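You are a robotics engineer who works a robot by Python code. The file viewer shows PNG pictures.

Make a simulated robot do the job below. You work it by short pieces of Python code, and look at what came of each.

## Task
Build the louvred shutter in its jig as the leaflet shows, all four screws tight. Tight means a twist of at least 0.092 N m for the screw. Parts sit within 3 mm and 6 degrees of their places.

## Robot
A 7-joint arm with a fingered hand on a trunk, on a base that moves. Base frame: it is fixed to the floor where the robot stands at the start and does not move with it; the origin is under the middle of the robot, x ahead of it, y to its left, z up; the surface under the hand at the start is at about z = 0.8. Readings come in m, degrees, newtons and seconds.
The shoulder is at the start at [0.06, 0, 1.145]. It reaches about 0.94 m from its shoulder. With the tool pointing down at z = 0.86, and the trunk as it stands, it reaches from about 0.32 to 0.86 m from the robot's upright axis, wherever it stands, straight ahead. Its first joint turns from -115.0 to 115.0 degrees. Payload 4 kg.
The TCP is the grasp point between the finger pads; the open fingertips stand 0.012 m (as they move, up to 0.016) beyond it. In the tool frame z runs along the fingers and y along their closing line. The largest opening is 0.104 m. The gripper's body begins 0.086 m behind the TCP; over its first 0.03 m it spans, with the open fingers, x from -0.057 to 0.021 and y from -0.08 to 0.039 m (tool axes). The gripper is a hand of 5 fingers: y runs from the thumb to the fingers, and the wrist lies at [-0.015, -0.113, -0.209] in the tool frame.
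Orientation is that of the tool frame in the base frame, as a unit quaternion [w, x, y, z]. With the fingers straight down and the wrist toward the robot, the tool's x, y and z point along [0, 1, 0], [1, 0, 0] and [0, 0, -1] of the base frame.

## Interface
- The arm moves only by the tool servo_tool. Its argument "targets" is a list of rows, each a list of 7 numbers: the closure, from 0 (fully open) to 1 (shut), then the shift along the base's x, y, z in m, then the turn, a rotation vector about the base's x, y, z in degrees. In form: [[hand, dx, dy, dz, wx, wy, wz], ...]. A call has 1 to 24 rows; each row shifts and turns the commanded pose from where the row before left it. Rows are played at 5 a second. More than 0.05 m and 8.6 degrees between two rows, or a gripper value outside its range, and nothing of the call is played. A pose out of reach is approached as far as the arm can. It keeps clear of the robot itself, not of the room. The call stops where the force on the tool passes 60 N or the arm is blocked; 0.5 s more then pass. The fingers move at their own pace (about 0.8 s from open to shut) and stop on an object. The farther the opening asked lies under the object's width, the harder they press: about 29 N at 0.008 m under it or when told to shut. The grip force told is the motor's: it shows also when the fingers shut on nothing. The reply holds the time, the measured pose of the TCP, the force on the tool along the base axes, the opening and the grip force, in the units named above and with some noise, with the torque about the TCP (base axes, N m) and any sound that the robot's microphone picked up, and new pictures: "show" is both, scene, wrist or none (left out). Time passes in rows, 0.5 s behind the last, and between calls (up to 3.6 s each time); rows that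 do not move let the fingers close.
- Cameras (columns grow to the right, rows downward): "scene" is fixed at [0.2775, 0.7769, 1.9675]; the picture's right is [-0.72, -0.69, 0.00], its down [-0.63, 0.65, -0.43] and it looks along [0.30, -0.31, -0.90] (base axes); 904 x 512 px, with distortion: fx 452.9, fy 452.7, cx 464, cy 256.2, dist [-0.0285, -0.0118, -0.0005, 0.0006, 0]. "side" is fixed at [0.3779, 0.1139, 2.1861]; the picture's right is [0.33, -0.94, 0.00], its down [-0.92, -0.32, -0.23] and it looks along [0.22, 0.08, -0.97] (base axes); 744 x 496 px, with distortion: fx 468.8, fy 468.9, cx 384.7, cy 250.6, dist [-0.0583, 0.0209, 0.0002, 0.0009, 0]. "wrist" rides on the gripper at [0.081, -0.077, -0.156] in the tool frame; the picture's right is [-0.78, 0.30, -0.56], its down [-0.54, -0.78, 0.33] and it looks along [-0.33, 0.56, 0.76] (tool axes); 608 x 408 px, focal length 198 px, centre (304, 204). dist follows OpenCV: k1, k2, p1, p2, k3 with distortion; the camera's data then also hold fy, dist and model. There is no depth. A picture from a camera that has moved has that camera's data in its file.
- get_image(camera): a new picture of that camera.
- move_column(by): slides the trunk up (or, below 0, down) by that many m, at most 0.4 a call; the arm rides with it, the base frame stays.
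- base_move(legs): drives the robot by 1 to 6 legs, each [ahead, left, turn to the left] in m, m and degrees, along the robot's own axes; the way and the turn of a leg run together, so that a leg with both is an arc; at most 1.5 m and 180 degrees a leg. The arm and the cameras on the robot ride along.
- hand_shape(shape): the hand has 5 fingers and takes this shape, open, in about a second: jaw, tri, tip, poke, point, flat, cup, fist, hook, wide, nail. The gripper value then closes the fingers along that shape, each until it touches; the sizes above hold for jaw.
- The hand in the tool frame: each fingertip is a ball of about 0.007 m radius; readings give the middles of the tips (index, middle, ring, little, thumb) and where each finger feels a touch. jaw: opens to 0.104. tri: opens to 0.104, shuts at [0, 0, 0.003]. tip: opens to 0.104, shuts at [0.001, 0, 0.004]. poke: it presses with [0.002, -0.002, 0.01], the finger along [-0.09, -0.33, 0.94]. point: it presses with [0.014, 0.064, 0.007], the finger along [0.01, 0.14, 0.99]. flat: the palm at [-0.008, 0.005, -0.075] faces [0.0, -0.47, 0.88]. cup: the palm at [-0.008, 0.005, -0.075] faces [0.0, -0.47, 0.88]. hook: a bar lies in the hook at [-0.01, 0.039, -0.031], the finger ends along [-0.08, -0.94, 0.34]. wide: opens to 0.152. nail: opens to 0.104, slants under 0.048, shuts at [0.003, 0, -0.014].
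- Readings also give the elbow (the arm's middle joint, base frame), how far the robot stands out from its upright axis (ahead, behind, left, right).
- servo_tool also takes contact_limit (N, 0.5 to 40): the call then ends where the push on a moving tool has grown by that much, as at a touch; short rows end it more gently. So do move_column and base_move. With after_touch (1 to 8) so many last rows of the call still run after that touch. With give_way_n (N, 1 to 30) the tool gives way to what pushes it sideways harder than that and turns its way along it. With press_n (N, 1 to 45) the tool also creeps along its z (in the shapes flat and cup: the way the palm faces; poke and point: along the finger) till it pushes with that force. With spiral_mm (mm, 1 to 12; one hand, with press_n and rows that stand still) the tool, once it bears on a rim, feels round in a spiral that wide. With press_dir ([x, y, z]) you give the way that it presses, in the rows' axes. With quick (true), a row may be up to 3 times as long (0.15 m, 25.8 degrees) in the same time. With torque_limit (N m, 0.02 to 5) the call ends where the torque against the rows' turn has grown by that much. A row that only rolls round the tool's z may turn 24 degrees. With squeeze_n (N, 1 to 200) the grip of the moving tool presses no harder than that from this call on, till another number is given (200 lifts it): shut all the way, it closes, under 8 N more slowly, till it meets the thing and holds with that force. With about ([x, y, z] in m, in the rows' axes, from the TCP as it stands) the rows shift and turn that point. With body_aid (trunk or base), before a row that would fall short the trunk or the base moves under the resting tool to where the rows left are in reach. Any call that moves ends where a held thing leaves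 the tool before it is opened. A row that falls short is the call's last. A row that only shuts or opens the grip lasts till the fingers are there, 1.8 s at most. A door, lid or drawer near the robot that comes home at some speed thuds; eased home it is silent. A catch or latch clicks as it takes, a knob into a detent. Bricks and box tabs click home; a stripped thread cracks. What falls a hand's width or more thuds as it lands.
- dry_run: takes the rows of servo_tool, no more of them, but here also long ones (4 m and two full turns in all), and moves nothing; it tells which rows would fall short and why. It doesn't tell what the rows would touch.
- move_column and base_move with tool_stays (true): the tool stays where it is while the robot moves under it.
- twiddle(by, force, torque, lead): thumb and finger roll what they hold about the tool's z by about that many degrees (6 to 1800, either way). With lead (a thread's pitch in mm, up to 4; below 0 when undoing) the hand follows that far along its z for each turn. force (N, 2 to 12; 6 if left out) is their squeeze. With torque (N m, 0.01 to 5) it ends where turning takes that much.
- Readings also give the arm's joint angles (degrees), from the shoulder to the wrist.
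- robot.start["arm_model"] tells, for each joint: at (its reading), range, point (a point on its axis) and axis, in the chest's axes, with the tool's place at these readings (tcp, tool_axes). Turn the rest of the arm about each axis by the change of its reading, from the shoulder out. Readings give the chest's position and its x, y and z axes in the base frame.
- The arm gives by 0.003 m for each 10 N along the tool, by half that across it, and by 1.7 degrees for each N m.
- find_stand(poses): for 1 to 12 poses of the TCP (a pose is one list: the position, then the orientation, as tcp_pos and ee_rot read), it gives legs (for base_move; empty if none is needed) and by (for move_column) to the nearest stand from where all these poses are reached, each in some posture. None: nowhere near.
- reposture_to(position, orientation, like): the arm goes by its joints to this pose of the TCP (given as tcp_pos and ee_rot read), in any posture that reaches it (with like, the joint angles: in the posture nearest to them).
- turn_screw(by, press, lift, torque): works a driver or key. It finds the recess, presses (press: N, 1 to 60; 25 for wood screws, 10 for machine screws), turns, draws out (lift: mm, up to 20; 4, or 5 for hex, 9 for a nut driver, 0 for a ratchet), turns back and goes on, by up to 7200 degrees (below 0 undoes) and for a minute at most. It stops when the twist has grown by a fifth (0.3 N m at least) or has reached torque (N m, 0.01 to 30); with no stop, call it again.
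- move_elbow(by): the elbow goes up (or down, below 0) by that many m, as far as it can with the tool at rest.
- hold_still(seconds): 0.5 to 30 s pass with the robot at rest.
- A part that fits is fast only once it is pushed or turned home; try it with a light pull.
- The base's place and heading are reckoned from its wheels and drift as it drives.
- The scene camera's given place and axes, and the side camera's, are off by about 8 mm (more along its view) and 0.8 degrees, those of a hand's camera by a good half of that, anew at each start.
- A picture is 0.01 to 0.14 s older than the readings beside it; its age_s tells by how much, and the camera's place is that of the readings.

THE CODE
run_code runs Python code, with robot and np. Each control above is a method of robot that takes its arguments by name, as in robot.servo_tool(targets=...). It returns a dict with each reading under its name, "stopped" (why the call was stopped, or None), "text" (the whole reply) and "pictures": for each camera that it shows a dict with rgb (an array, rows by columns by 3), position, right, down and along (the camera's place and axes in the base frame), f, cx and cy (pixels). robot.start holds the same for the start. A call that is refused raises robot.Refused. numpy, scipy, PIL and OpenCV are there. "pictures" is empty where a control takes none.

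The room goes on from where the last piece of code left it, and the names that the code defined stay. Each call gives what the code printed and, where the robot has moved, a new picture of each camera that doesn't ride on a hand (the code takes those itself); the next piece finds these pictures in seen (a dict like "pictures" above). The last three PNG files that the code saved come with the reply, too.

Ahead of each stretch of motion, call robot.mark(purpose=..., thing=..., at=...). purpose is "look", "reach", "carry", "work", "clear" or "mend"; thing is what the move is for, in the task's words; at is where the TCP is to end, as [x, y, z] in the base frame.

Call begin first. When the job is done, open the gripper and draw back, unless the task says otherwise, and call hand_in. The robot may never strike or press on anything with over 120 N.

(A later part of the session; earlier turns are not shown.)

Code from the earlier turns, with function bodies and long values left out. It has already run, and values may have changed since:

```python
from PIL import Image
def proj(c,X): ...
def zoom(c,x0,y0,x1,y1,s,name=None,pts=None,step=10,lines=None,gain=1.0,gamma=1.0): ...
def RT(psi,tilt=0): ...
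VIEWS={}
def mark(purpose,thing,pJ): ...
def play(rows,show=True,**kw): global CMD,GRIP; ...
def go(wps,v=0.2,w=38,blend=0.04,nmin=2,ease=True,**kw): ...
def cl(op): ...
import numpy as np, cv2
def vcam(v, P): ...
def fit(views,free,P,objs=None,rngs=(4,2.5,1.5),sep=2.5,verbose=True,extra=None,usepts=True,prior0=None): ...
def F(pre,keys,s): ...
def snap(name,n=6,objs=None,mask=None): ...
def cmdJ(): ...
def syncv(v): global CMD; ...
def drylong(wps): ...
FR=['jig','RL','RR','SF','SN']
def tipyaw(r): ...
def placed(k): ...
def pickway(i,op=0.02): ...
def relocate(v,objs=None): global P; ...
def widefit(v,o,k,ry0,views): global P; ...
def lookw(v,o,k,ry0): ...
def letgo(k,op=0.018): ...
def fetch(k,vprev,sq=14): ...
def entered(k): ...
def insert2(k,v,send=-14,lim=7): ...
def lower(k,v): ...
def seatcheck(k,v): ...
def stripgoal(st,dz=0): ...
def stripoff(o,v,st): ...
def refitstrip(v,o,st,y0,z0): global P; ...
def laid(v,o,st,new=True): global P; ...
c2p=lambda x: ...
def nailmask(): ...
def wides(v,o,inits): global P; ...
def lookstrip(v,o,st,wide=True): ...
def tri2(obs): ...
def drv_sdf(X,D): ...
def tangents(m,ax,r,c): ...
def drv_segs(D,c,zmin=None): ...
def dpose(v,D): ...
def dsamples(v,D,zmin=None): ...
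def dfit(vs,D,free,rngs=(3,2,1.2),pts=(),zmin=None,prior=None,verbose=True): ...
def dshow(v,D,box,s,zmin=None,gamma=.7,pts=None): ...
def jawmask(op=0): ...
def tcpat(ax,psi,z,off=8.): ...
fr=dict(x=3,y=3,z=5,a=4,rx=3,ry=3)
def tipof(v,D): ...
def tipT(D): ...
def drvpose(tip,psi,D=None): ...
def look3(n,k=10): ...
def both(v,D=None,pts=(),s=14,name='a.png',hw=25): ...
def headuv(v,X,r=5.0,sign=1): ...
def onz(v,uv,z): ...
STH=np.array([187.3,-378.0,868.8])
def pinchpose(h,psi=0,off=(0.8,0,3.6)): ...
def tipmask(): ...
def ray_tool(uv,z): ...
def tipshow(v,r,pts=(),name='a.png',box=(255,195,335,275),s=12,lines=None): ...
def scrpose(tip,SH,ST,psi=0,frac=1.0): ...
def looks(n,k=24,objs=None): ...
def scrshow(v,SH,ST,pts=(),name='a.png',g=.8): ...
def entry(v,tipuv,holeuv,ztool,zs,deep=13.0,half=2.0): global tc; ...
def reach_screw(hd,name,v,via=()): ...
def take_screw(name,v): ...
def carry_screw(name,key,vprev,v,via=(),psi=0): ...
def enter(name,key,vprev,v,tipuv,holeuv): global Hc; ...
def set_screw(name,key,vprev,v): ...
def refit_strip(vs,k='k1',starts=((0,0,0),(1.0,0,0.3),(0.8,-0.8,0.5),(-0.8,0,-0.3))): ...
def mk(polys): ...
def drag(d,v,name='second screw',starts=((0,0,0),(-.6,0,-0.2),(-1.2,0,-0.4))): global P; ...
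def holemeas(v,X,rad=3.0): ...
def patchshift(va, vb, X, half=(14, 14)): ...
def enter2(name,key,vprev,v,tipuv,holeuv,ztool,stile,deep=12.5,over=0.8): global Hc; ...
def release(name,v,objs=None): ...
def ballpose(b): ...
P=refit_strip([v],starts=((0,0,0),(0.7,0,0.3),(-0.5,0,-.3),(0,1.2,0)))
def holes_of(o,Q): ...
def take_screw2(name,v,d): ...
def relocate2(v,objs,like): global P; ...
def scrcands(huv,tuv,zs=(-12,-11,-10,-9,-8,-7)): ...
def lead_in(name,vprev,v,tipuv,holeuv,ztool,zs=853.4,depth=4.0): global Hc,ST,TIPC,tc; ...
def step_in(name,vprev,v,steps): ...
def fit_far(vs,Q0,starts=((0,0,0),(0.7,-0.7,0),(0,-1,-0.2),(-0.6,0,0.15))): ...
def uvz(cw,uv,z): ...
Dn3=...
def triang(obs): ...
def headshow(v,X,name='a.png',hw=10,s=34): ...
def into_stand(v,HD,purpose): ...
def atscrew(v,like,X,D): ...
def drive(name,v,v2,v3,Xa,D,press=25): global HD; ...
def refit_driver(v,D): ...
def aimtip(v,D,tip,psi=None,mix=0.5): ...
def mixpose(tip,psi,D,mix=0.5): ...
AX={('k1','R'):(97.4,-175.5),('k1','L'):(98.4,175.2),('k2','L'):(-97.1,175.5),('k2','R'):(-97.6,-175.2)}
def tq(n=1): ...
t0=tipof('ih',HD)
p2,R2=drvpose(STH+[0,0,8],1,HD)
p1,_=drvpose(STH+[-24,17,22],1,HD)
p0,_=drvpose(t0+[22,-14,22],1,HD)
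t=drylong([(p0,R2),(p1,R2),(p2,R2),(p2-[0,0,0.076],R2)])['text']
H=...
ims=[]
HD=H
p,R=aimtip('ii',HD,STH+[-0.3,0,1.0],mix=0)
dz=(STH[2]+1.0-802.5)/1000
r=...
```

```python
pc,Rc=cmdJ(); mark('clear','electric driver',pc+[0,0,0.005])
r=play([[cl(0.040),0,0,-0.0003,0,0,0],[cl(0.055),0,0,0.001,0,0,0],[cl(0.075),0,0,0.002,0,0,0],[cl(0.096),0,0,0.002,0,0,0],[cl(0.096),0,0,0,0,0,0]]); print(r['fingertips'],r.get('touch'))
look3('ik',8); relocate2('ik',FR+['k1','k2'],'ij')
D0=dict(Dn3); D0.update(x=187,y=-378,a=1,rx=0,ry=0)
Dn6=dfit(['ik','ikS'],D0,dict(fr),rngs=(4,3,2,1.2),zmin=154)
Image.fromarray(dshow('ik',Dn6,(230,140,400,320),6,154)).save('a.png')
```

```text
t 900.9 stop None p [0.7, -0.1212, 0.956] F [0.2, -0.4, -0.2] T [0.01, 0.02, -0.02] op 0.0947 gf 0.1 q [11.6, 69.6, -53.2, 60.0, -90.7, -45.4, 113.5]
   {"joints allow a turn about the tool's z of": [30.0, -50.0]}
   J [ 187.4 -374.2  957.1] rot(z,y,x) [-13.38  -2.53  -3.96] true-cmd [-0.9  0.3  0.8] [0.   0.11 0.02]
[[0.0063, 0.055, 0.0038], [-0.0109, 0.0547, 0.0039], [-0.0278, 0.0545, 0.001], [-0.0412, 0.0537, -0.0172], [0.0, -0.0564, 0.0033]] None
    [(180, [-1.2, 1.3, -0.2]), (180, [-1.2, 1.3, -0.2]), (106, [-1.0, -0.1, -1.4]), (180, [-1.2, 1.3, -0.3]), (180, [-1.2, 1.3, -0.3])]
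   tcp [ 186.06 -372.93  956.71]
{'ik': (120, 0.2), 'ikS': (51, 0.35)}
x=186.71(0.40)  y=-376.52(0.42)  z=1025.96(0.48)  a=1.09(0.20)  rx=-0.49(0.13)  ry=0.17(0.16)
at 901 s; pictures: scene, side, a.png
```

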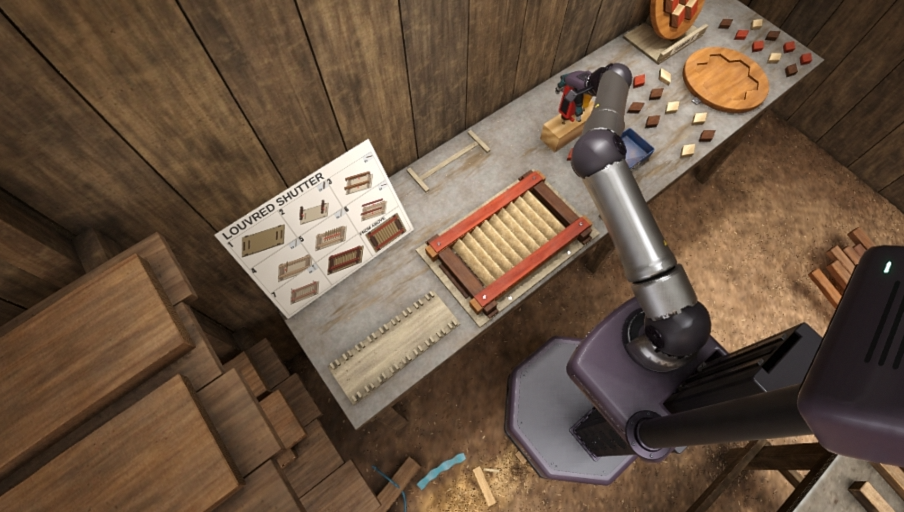

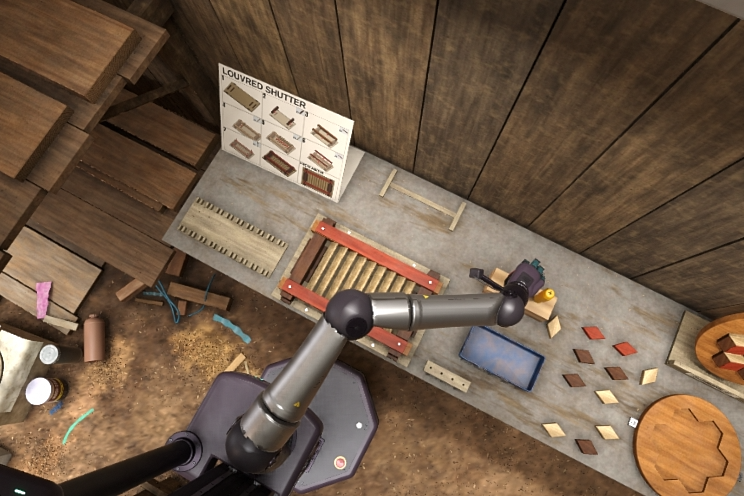

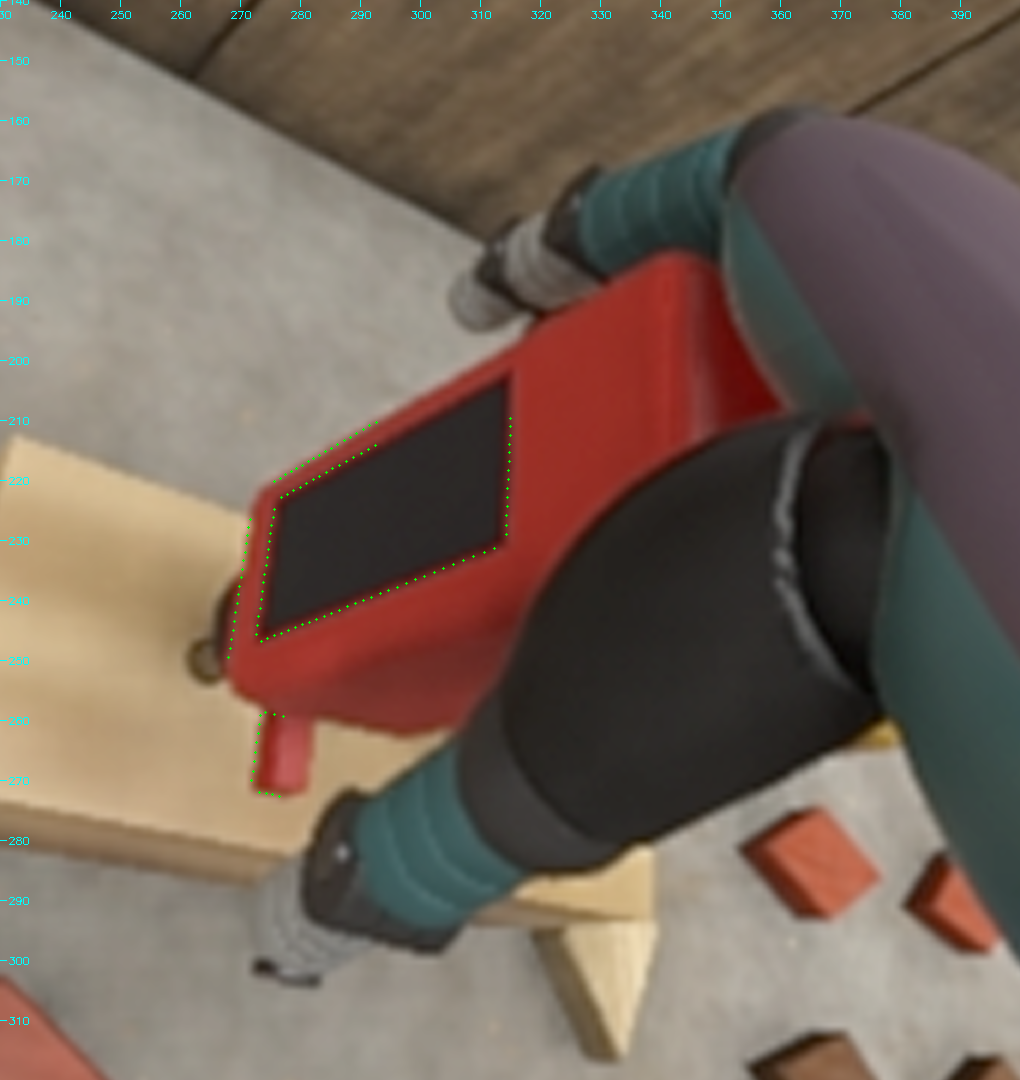

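```python
pc,Rc=cmdJ(); end=np.array([0.020,-0.330,1.090])
w=[(pc+[0,0,0.105],Rc,0.0),(end,RT(0),0.0)]
t=drylong([x[:2] for x in w])['text']; print(t[:100])
if t.startswith('every'):
    mark('clear','electric driver',end)
    r=go(w,v=0.16,blend=0.012)
    look3('il',24); relocate('il',FR+['k1','k2'])
    Dn7=dfit(['il','ilS','ilD'],Dn6,dict(fr),rngs=(3,2,1.2),zmin=154)
    Image.fromarray(cv2.resize(VIEWS['il']['rgb'],None,fx=2,fy=2,interpolation=cv2.INTER_CUBIC)).save('a.png')
    Image.fromarray(zoom(VIEWS['ilS'],405,150,615,335,6,step=50,gamma=.9)).save('b.png')
    Image.fromarray(zoom(VIEWS['ilD'],265,205,465,375,6,step=50,gamma=.9)).save('c.png')
```

```text
every row is in reach
fingertips at the last pose, as now bent (base frame): [[0.595, -0.058, 1.086]
t 903.8 stop None p [0.5388, -0.057, 1.0899] F [-0.2, -0.8, -0.3] T [-0.02, 0.0, -0.01] op 0.0989 gf 0.0 q [6.3, 42.9, -61.0, 87.4, -102.3, -65.6, 93.0]
   {"joints allow a turn about the tool's z of": [70.0, -90.0]}
   J [  17.5 -329.3 1091. ] rot(z,y,x) [-0.04  0.06 -0.14] true-cmd [-2.5  0.7  1. ] [-0.14  0.06 -0.04]
    [(429, [0.1, 0.5, -2.3]), (433, [0.1, 0.6, -2.3]), (429, [0.1, 0.5, -2.3]), (429, [0.1, 0.6, -2.3]), (429, [0.1, 0.5, -2.3])]
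   view off [ 0.08  0.56 -2.32 -0.02 -0.02 -0.02]
{'il': (79, 0.37), 'ilS': (82, 0.34), 'ilD': (65, 0.2)}
x=187.46(0.23)  y=-377.10(0.16)  z=1024.07(0.25)  a=0.72(0.28)  rx=-0.43(0.12)  ry=0.16(0.17)
at 904 s; pictures: scene, side, a.png, b.png, c.png
```

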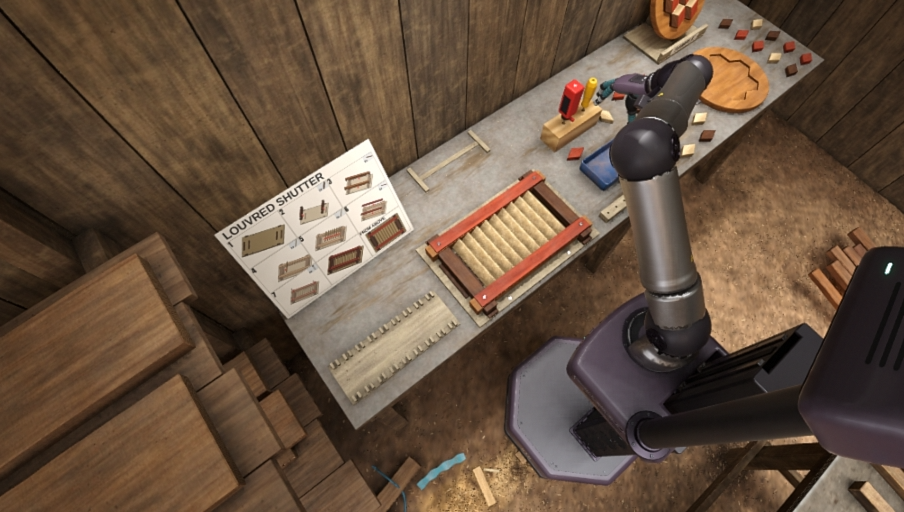

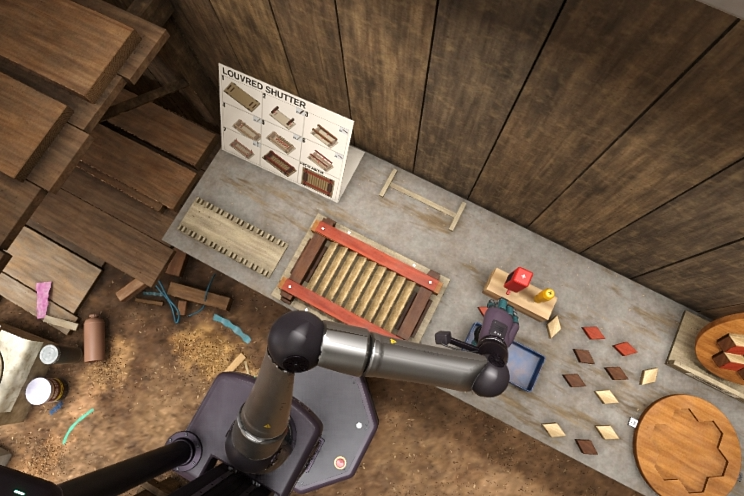

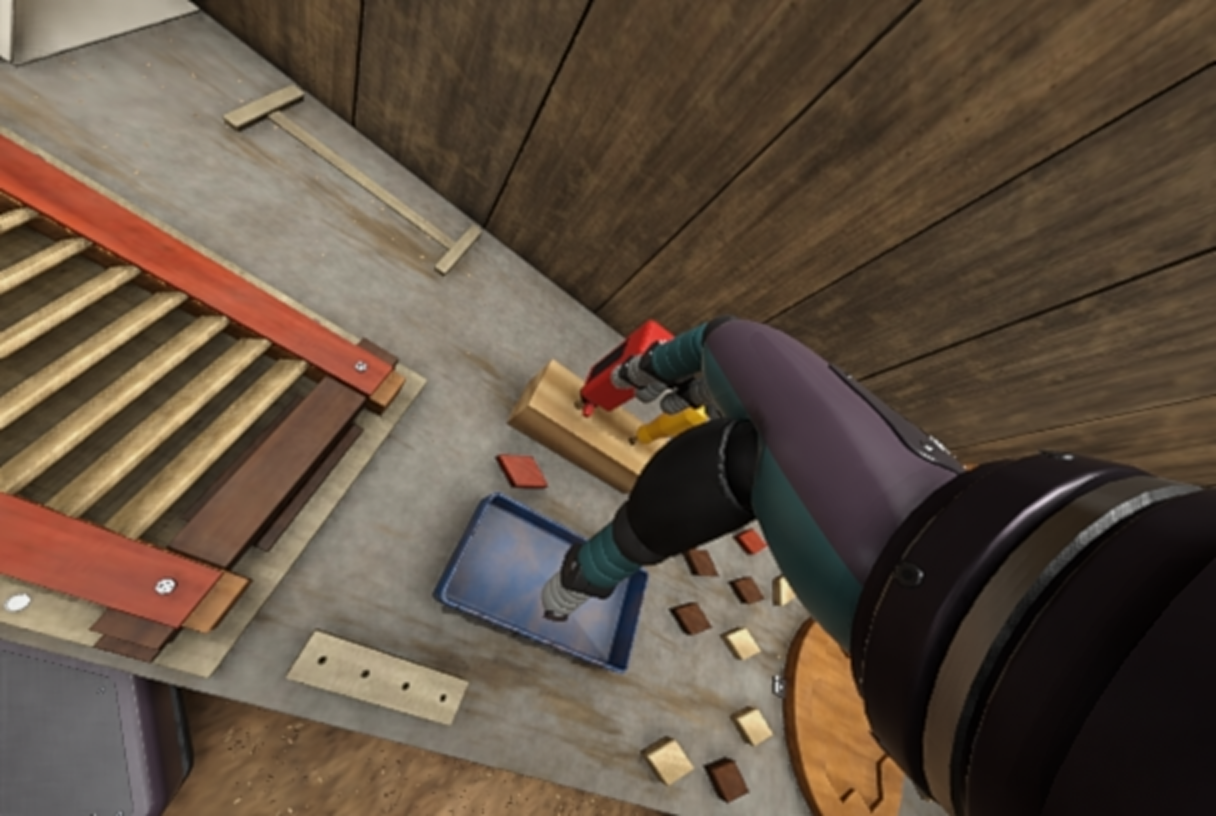

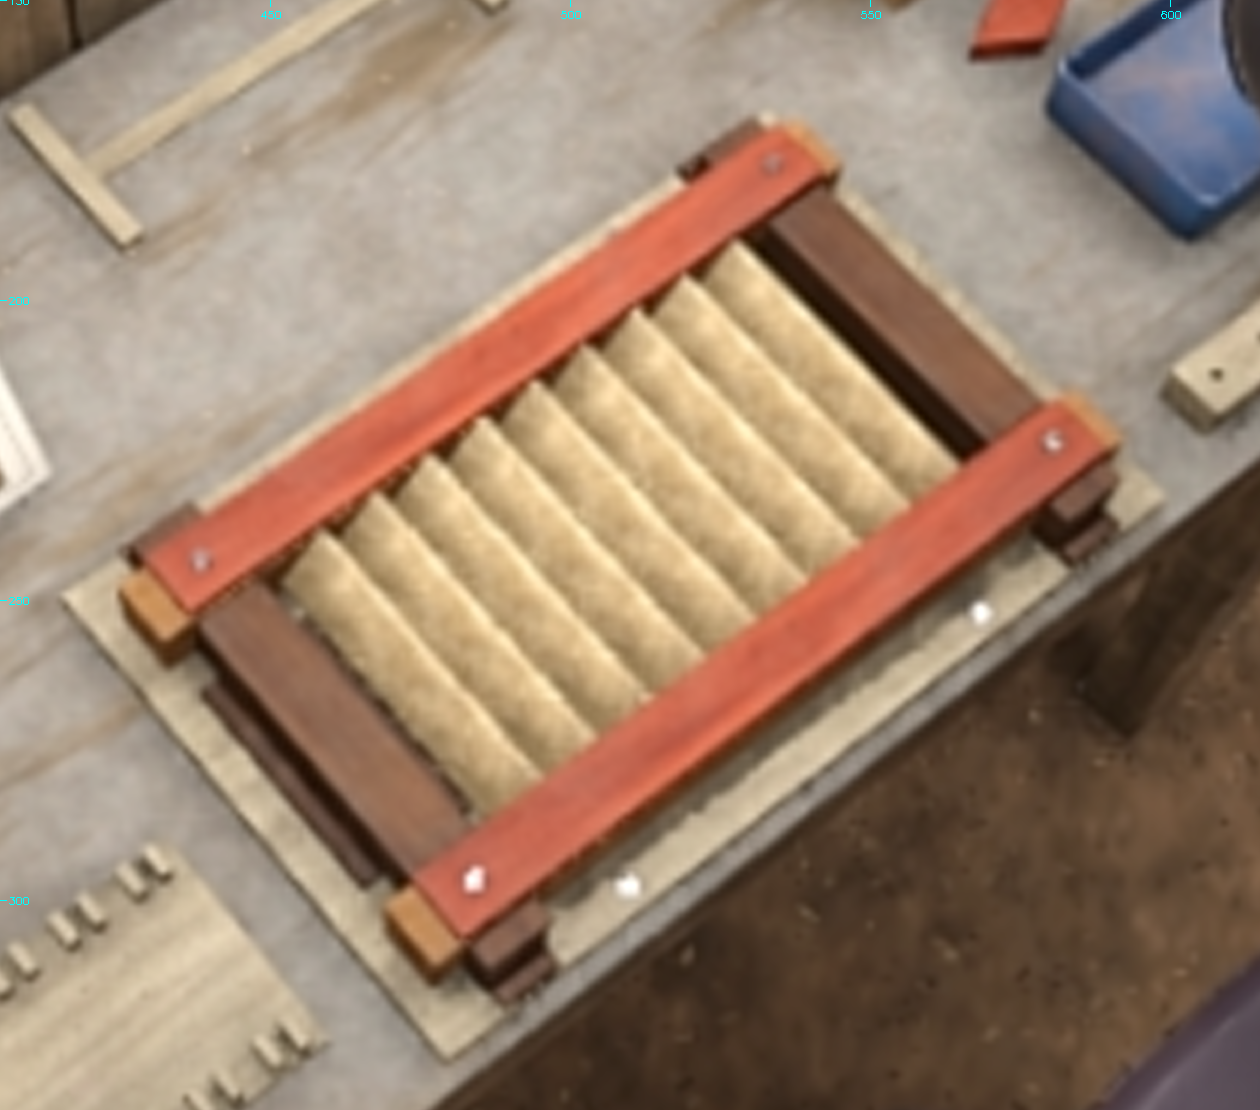

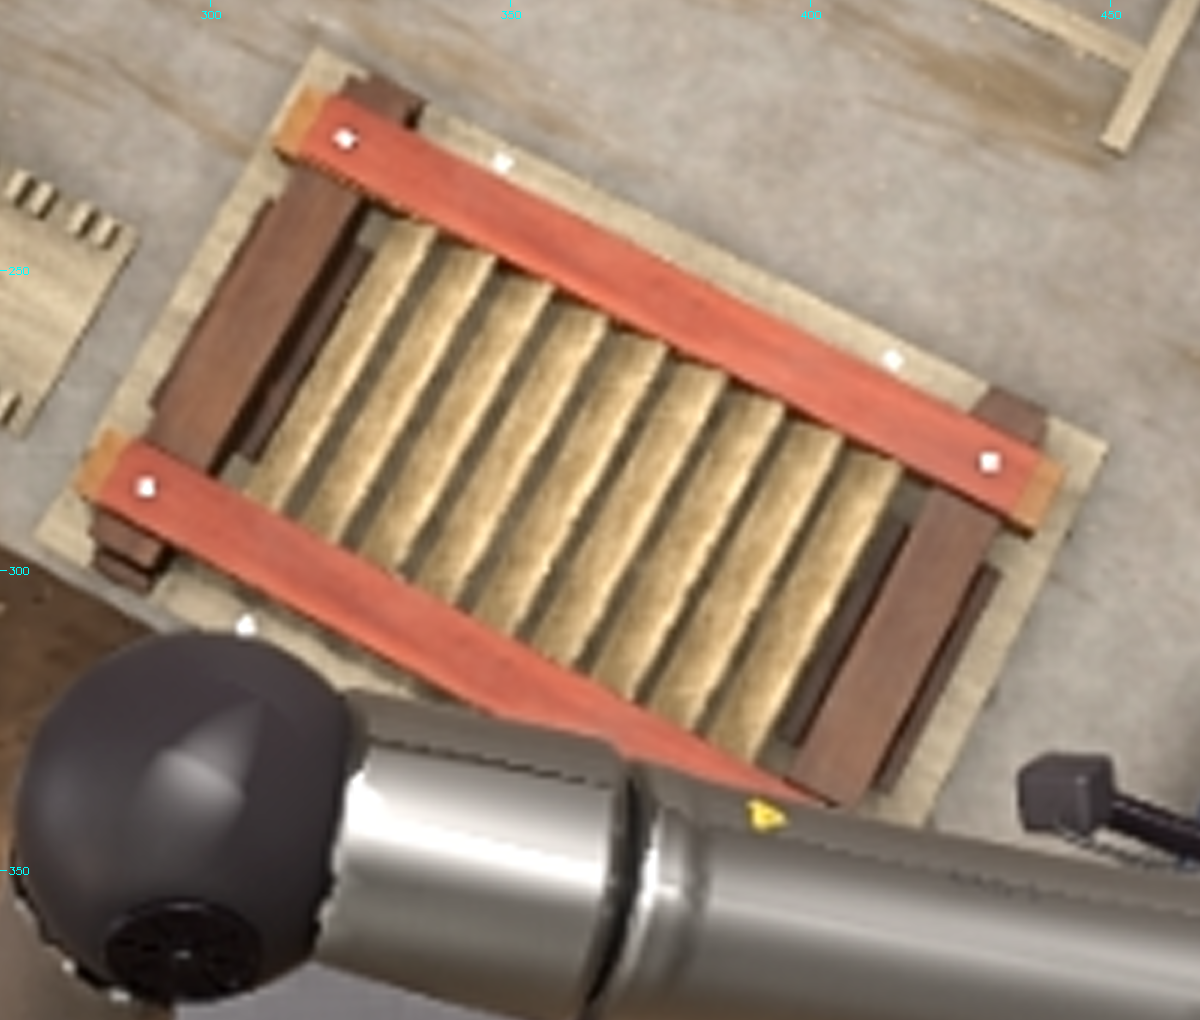

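```python
vs=['il','ig','ic','hz','hr']
fre={}
for o in('k1','k2','SF','SN','RL','RR'): fre.update({**F(o,'x y',1.5),**F(o,'a',.4),**F(o,'z',0.8)})
for v in vs: fre.update({**F('v'+v,'x y z',1.0),**F('v'+v,'rx ry rz',.08)})
Qf=fit(vs,fre,dict(P),objs=FR+['k1','k2'],rngs=(2.0,1.5,1.2),sep=2.0,verbose=False,prior0={x:0 for x in fre if x.startswith('v')})
for o in('RL','RR','SF','SN','k1','k2'): print(o,[round(Qf[o+'.'+a],2) for a in('x','y','z','a')],{n:h for n,h in holes_of(o,Qf).items() if n in 'LR'})
st=robot.start['pictures']; print(list(st))
A=st['scene']['rgb']; B=VIEWS['ilS']['rgb']
Image.fromarray(np.vstack([cv2.resize(x[0:440,200:840],None,fx=1.6,fy=1.6,interpolation=cv2.INTER_CUBIC) for x in(A,B)])).save('a.png')
Image.fromarray(zoom(VIEWS['gm'],140,0,290,140,8,step=50,gamma=.9)).save('b.png')
```

```text
RL [0.04, 175.28, 1.23, 89.94] {'L': [-97.7, 175.4, 828.6], 'R': [97.8, 175.2, 828.6]}
RR [-0.22, -175.32, 0.38, 89.81] {'L': [-98.0, -175.0, 827.8], 'R': [97.5, -175.7, 827.8]}
SF [97.89, 0.43, 0.89, -0.0] {'L': [97.9, 175.7, 846.1], 'R': [97.9, -174.9, 846.1]}
SN [-97.84, 0.47, 0.87, -0.09] {'L': [-97.5, 175.8, 846.1], 'R': [-98.1, -174.8, 846.1]}
k1 [98.41, 0.12, 47.37, -0.28] {'L': [99.3, 175.4, 853.6], 'R': [97.6, -175.2, 853.6]}
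k2 [-97.48, -0.42, 47.85, -0.31] {'L': [-96.5, 174.9, 854.0], 'R': [-98.4, -175.7, 854.0]}
['scene', 'wrist', 'side']
at 904 s; pictures: a.png, b.png
```

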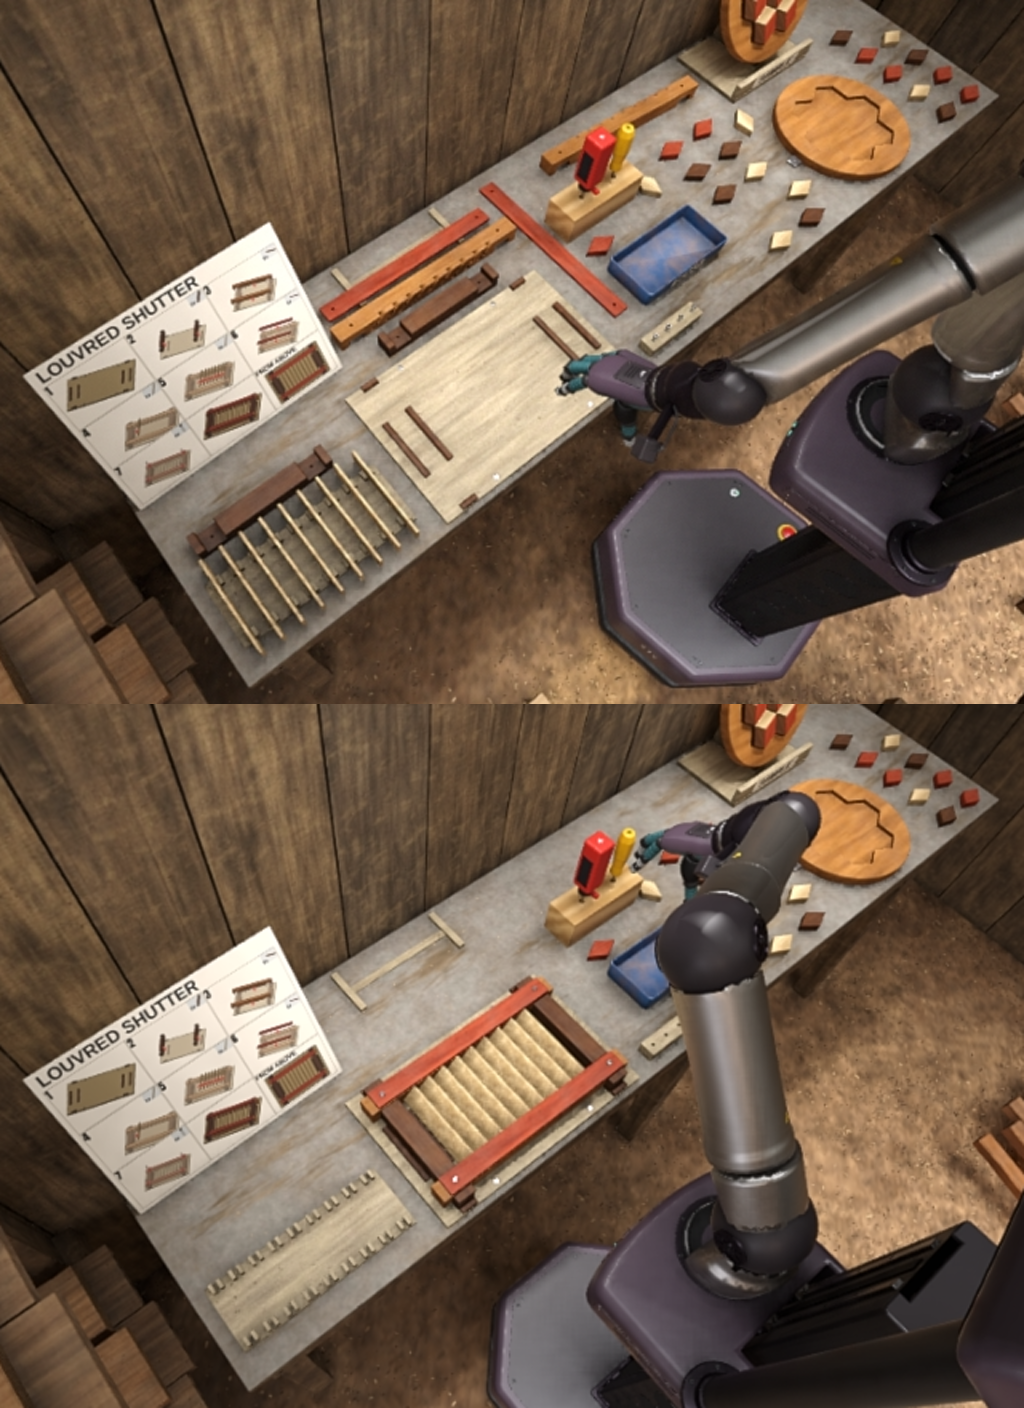

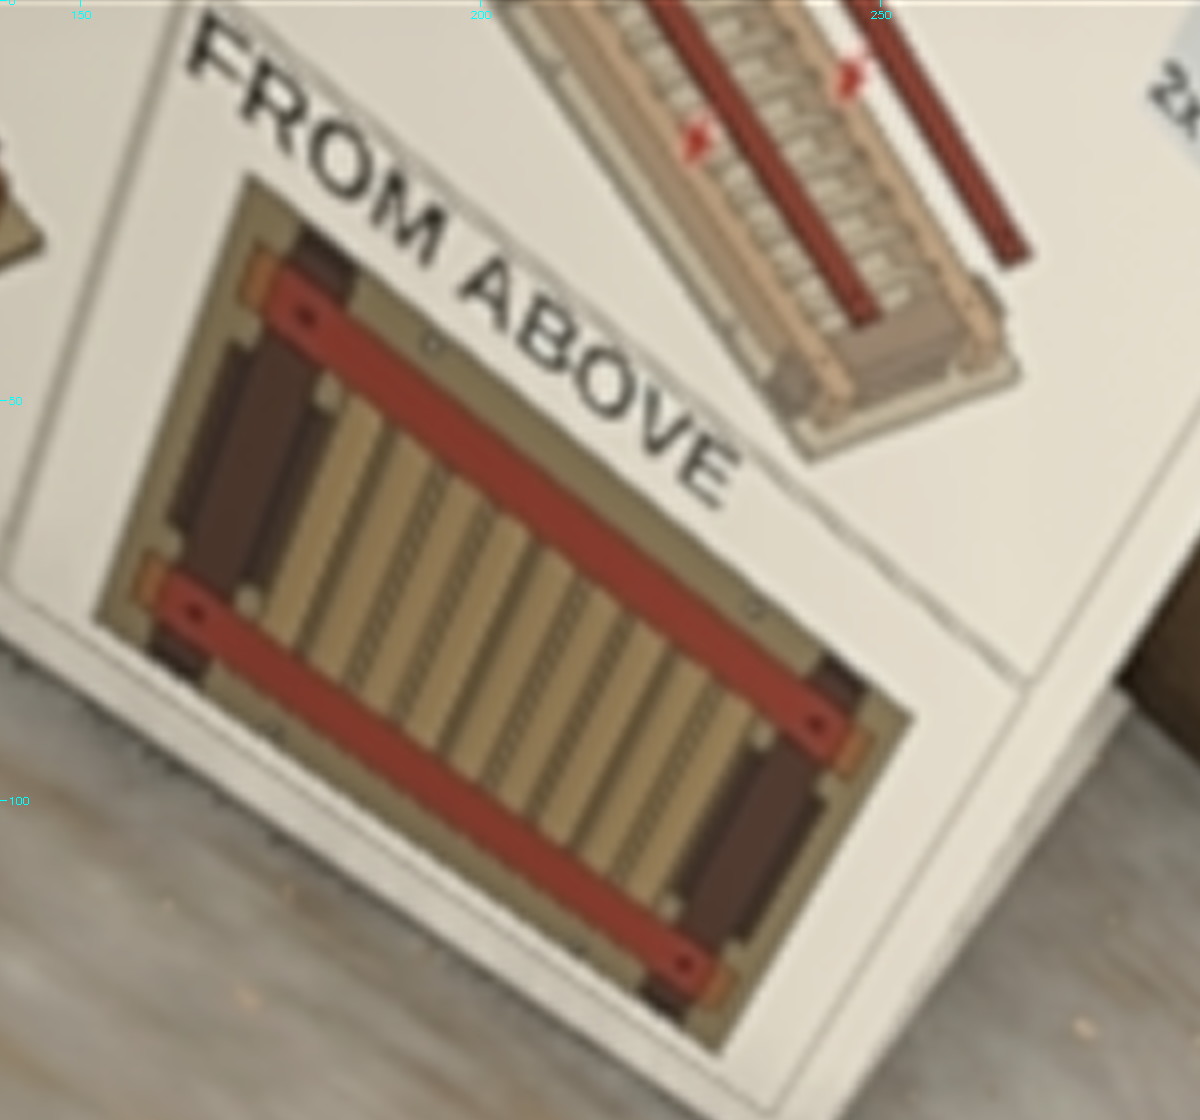

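Request:
hand_in()

```text
Handed in.
```

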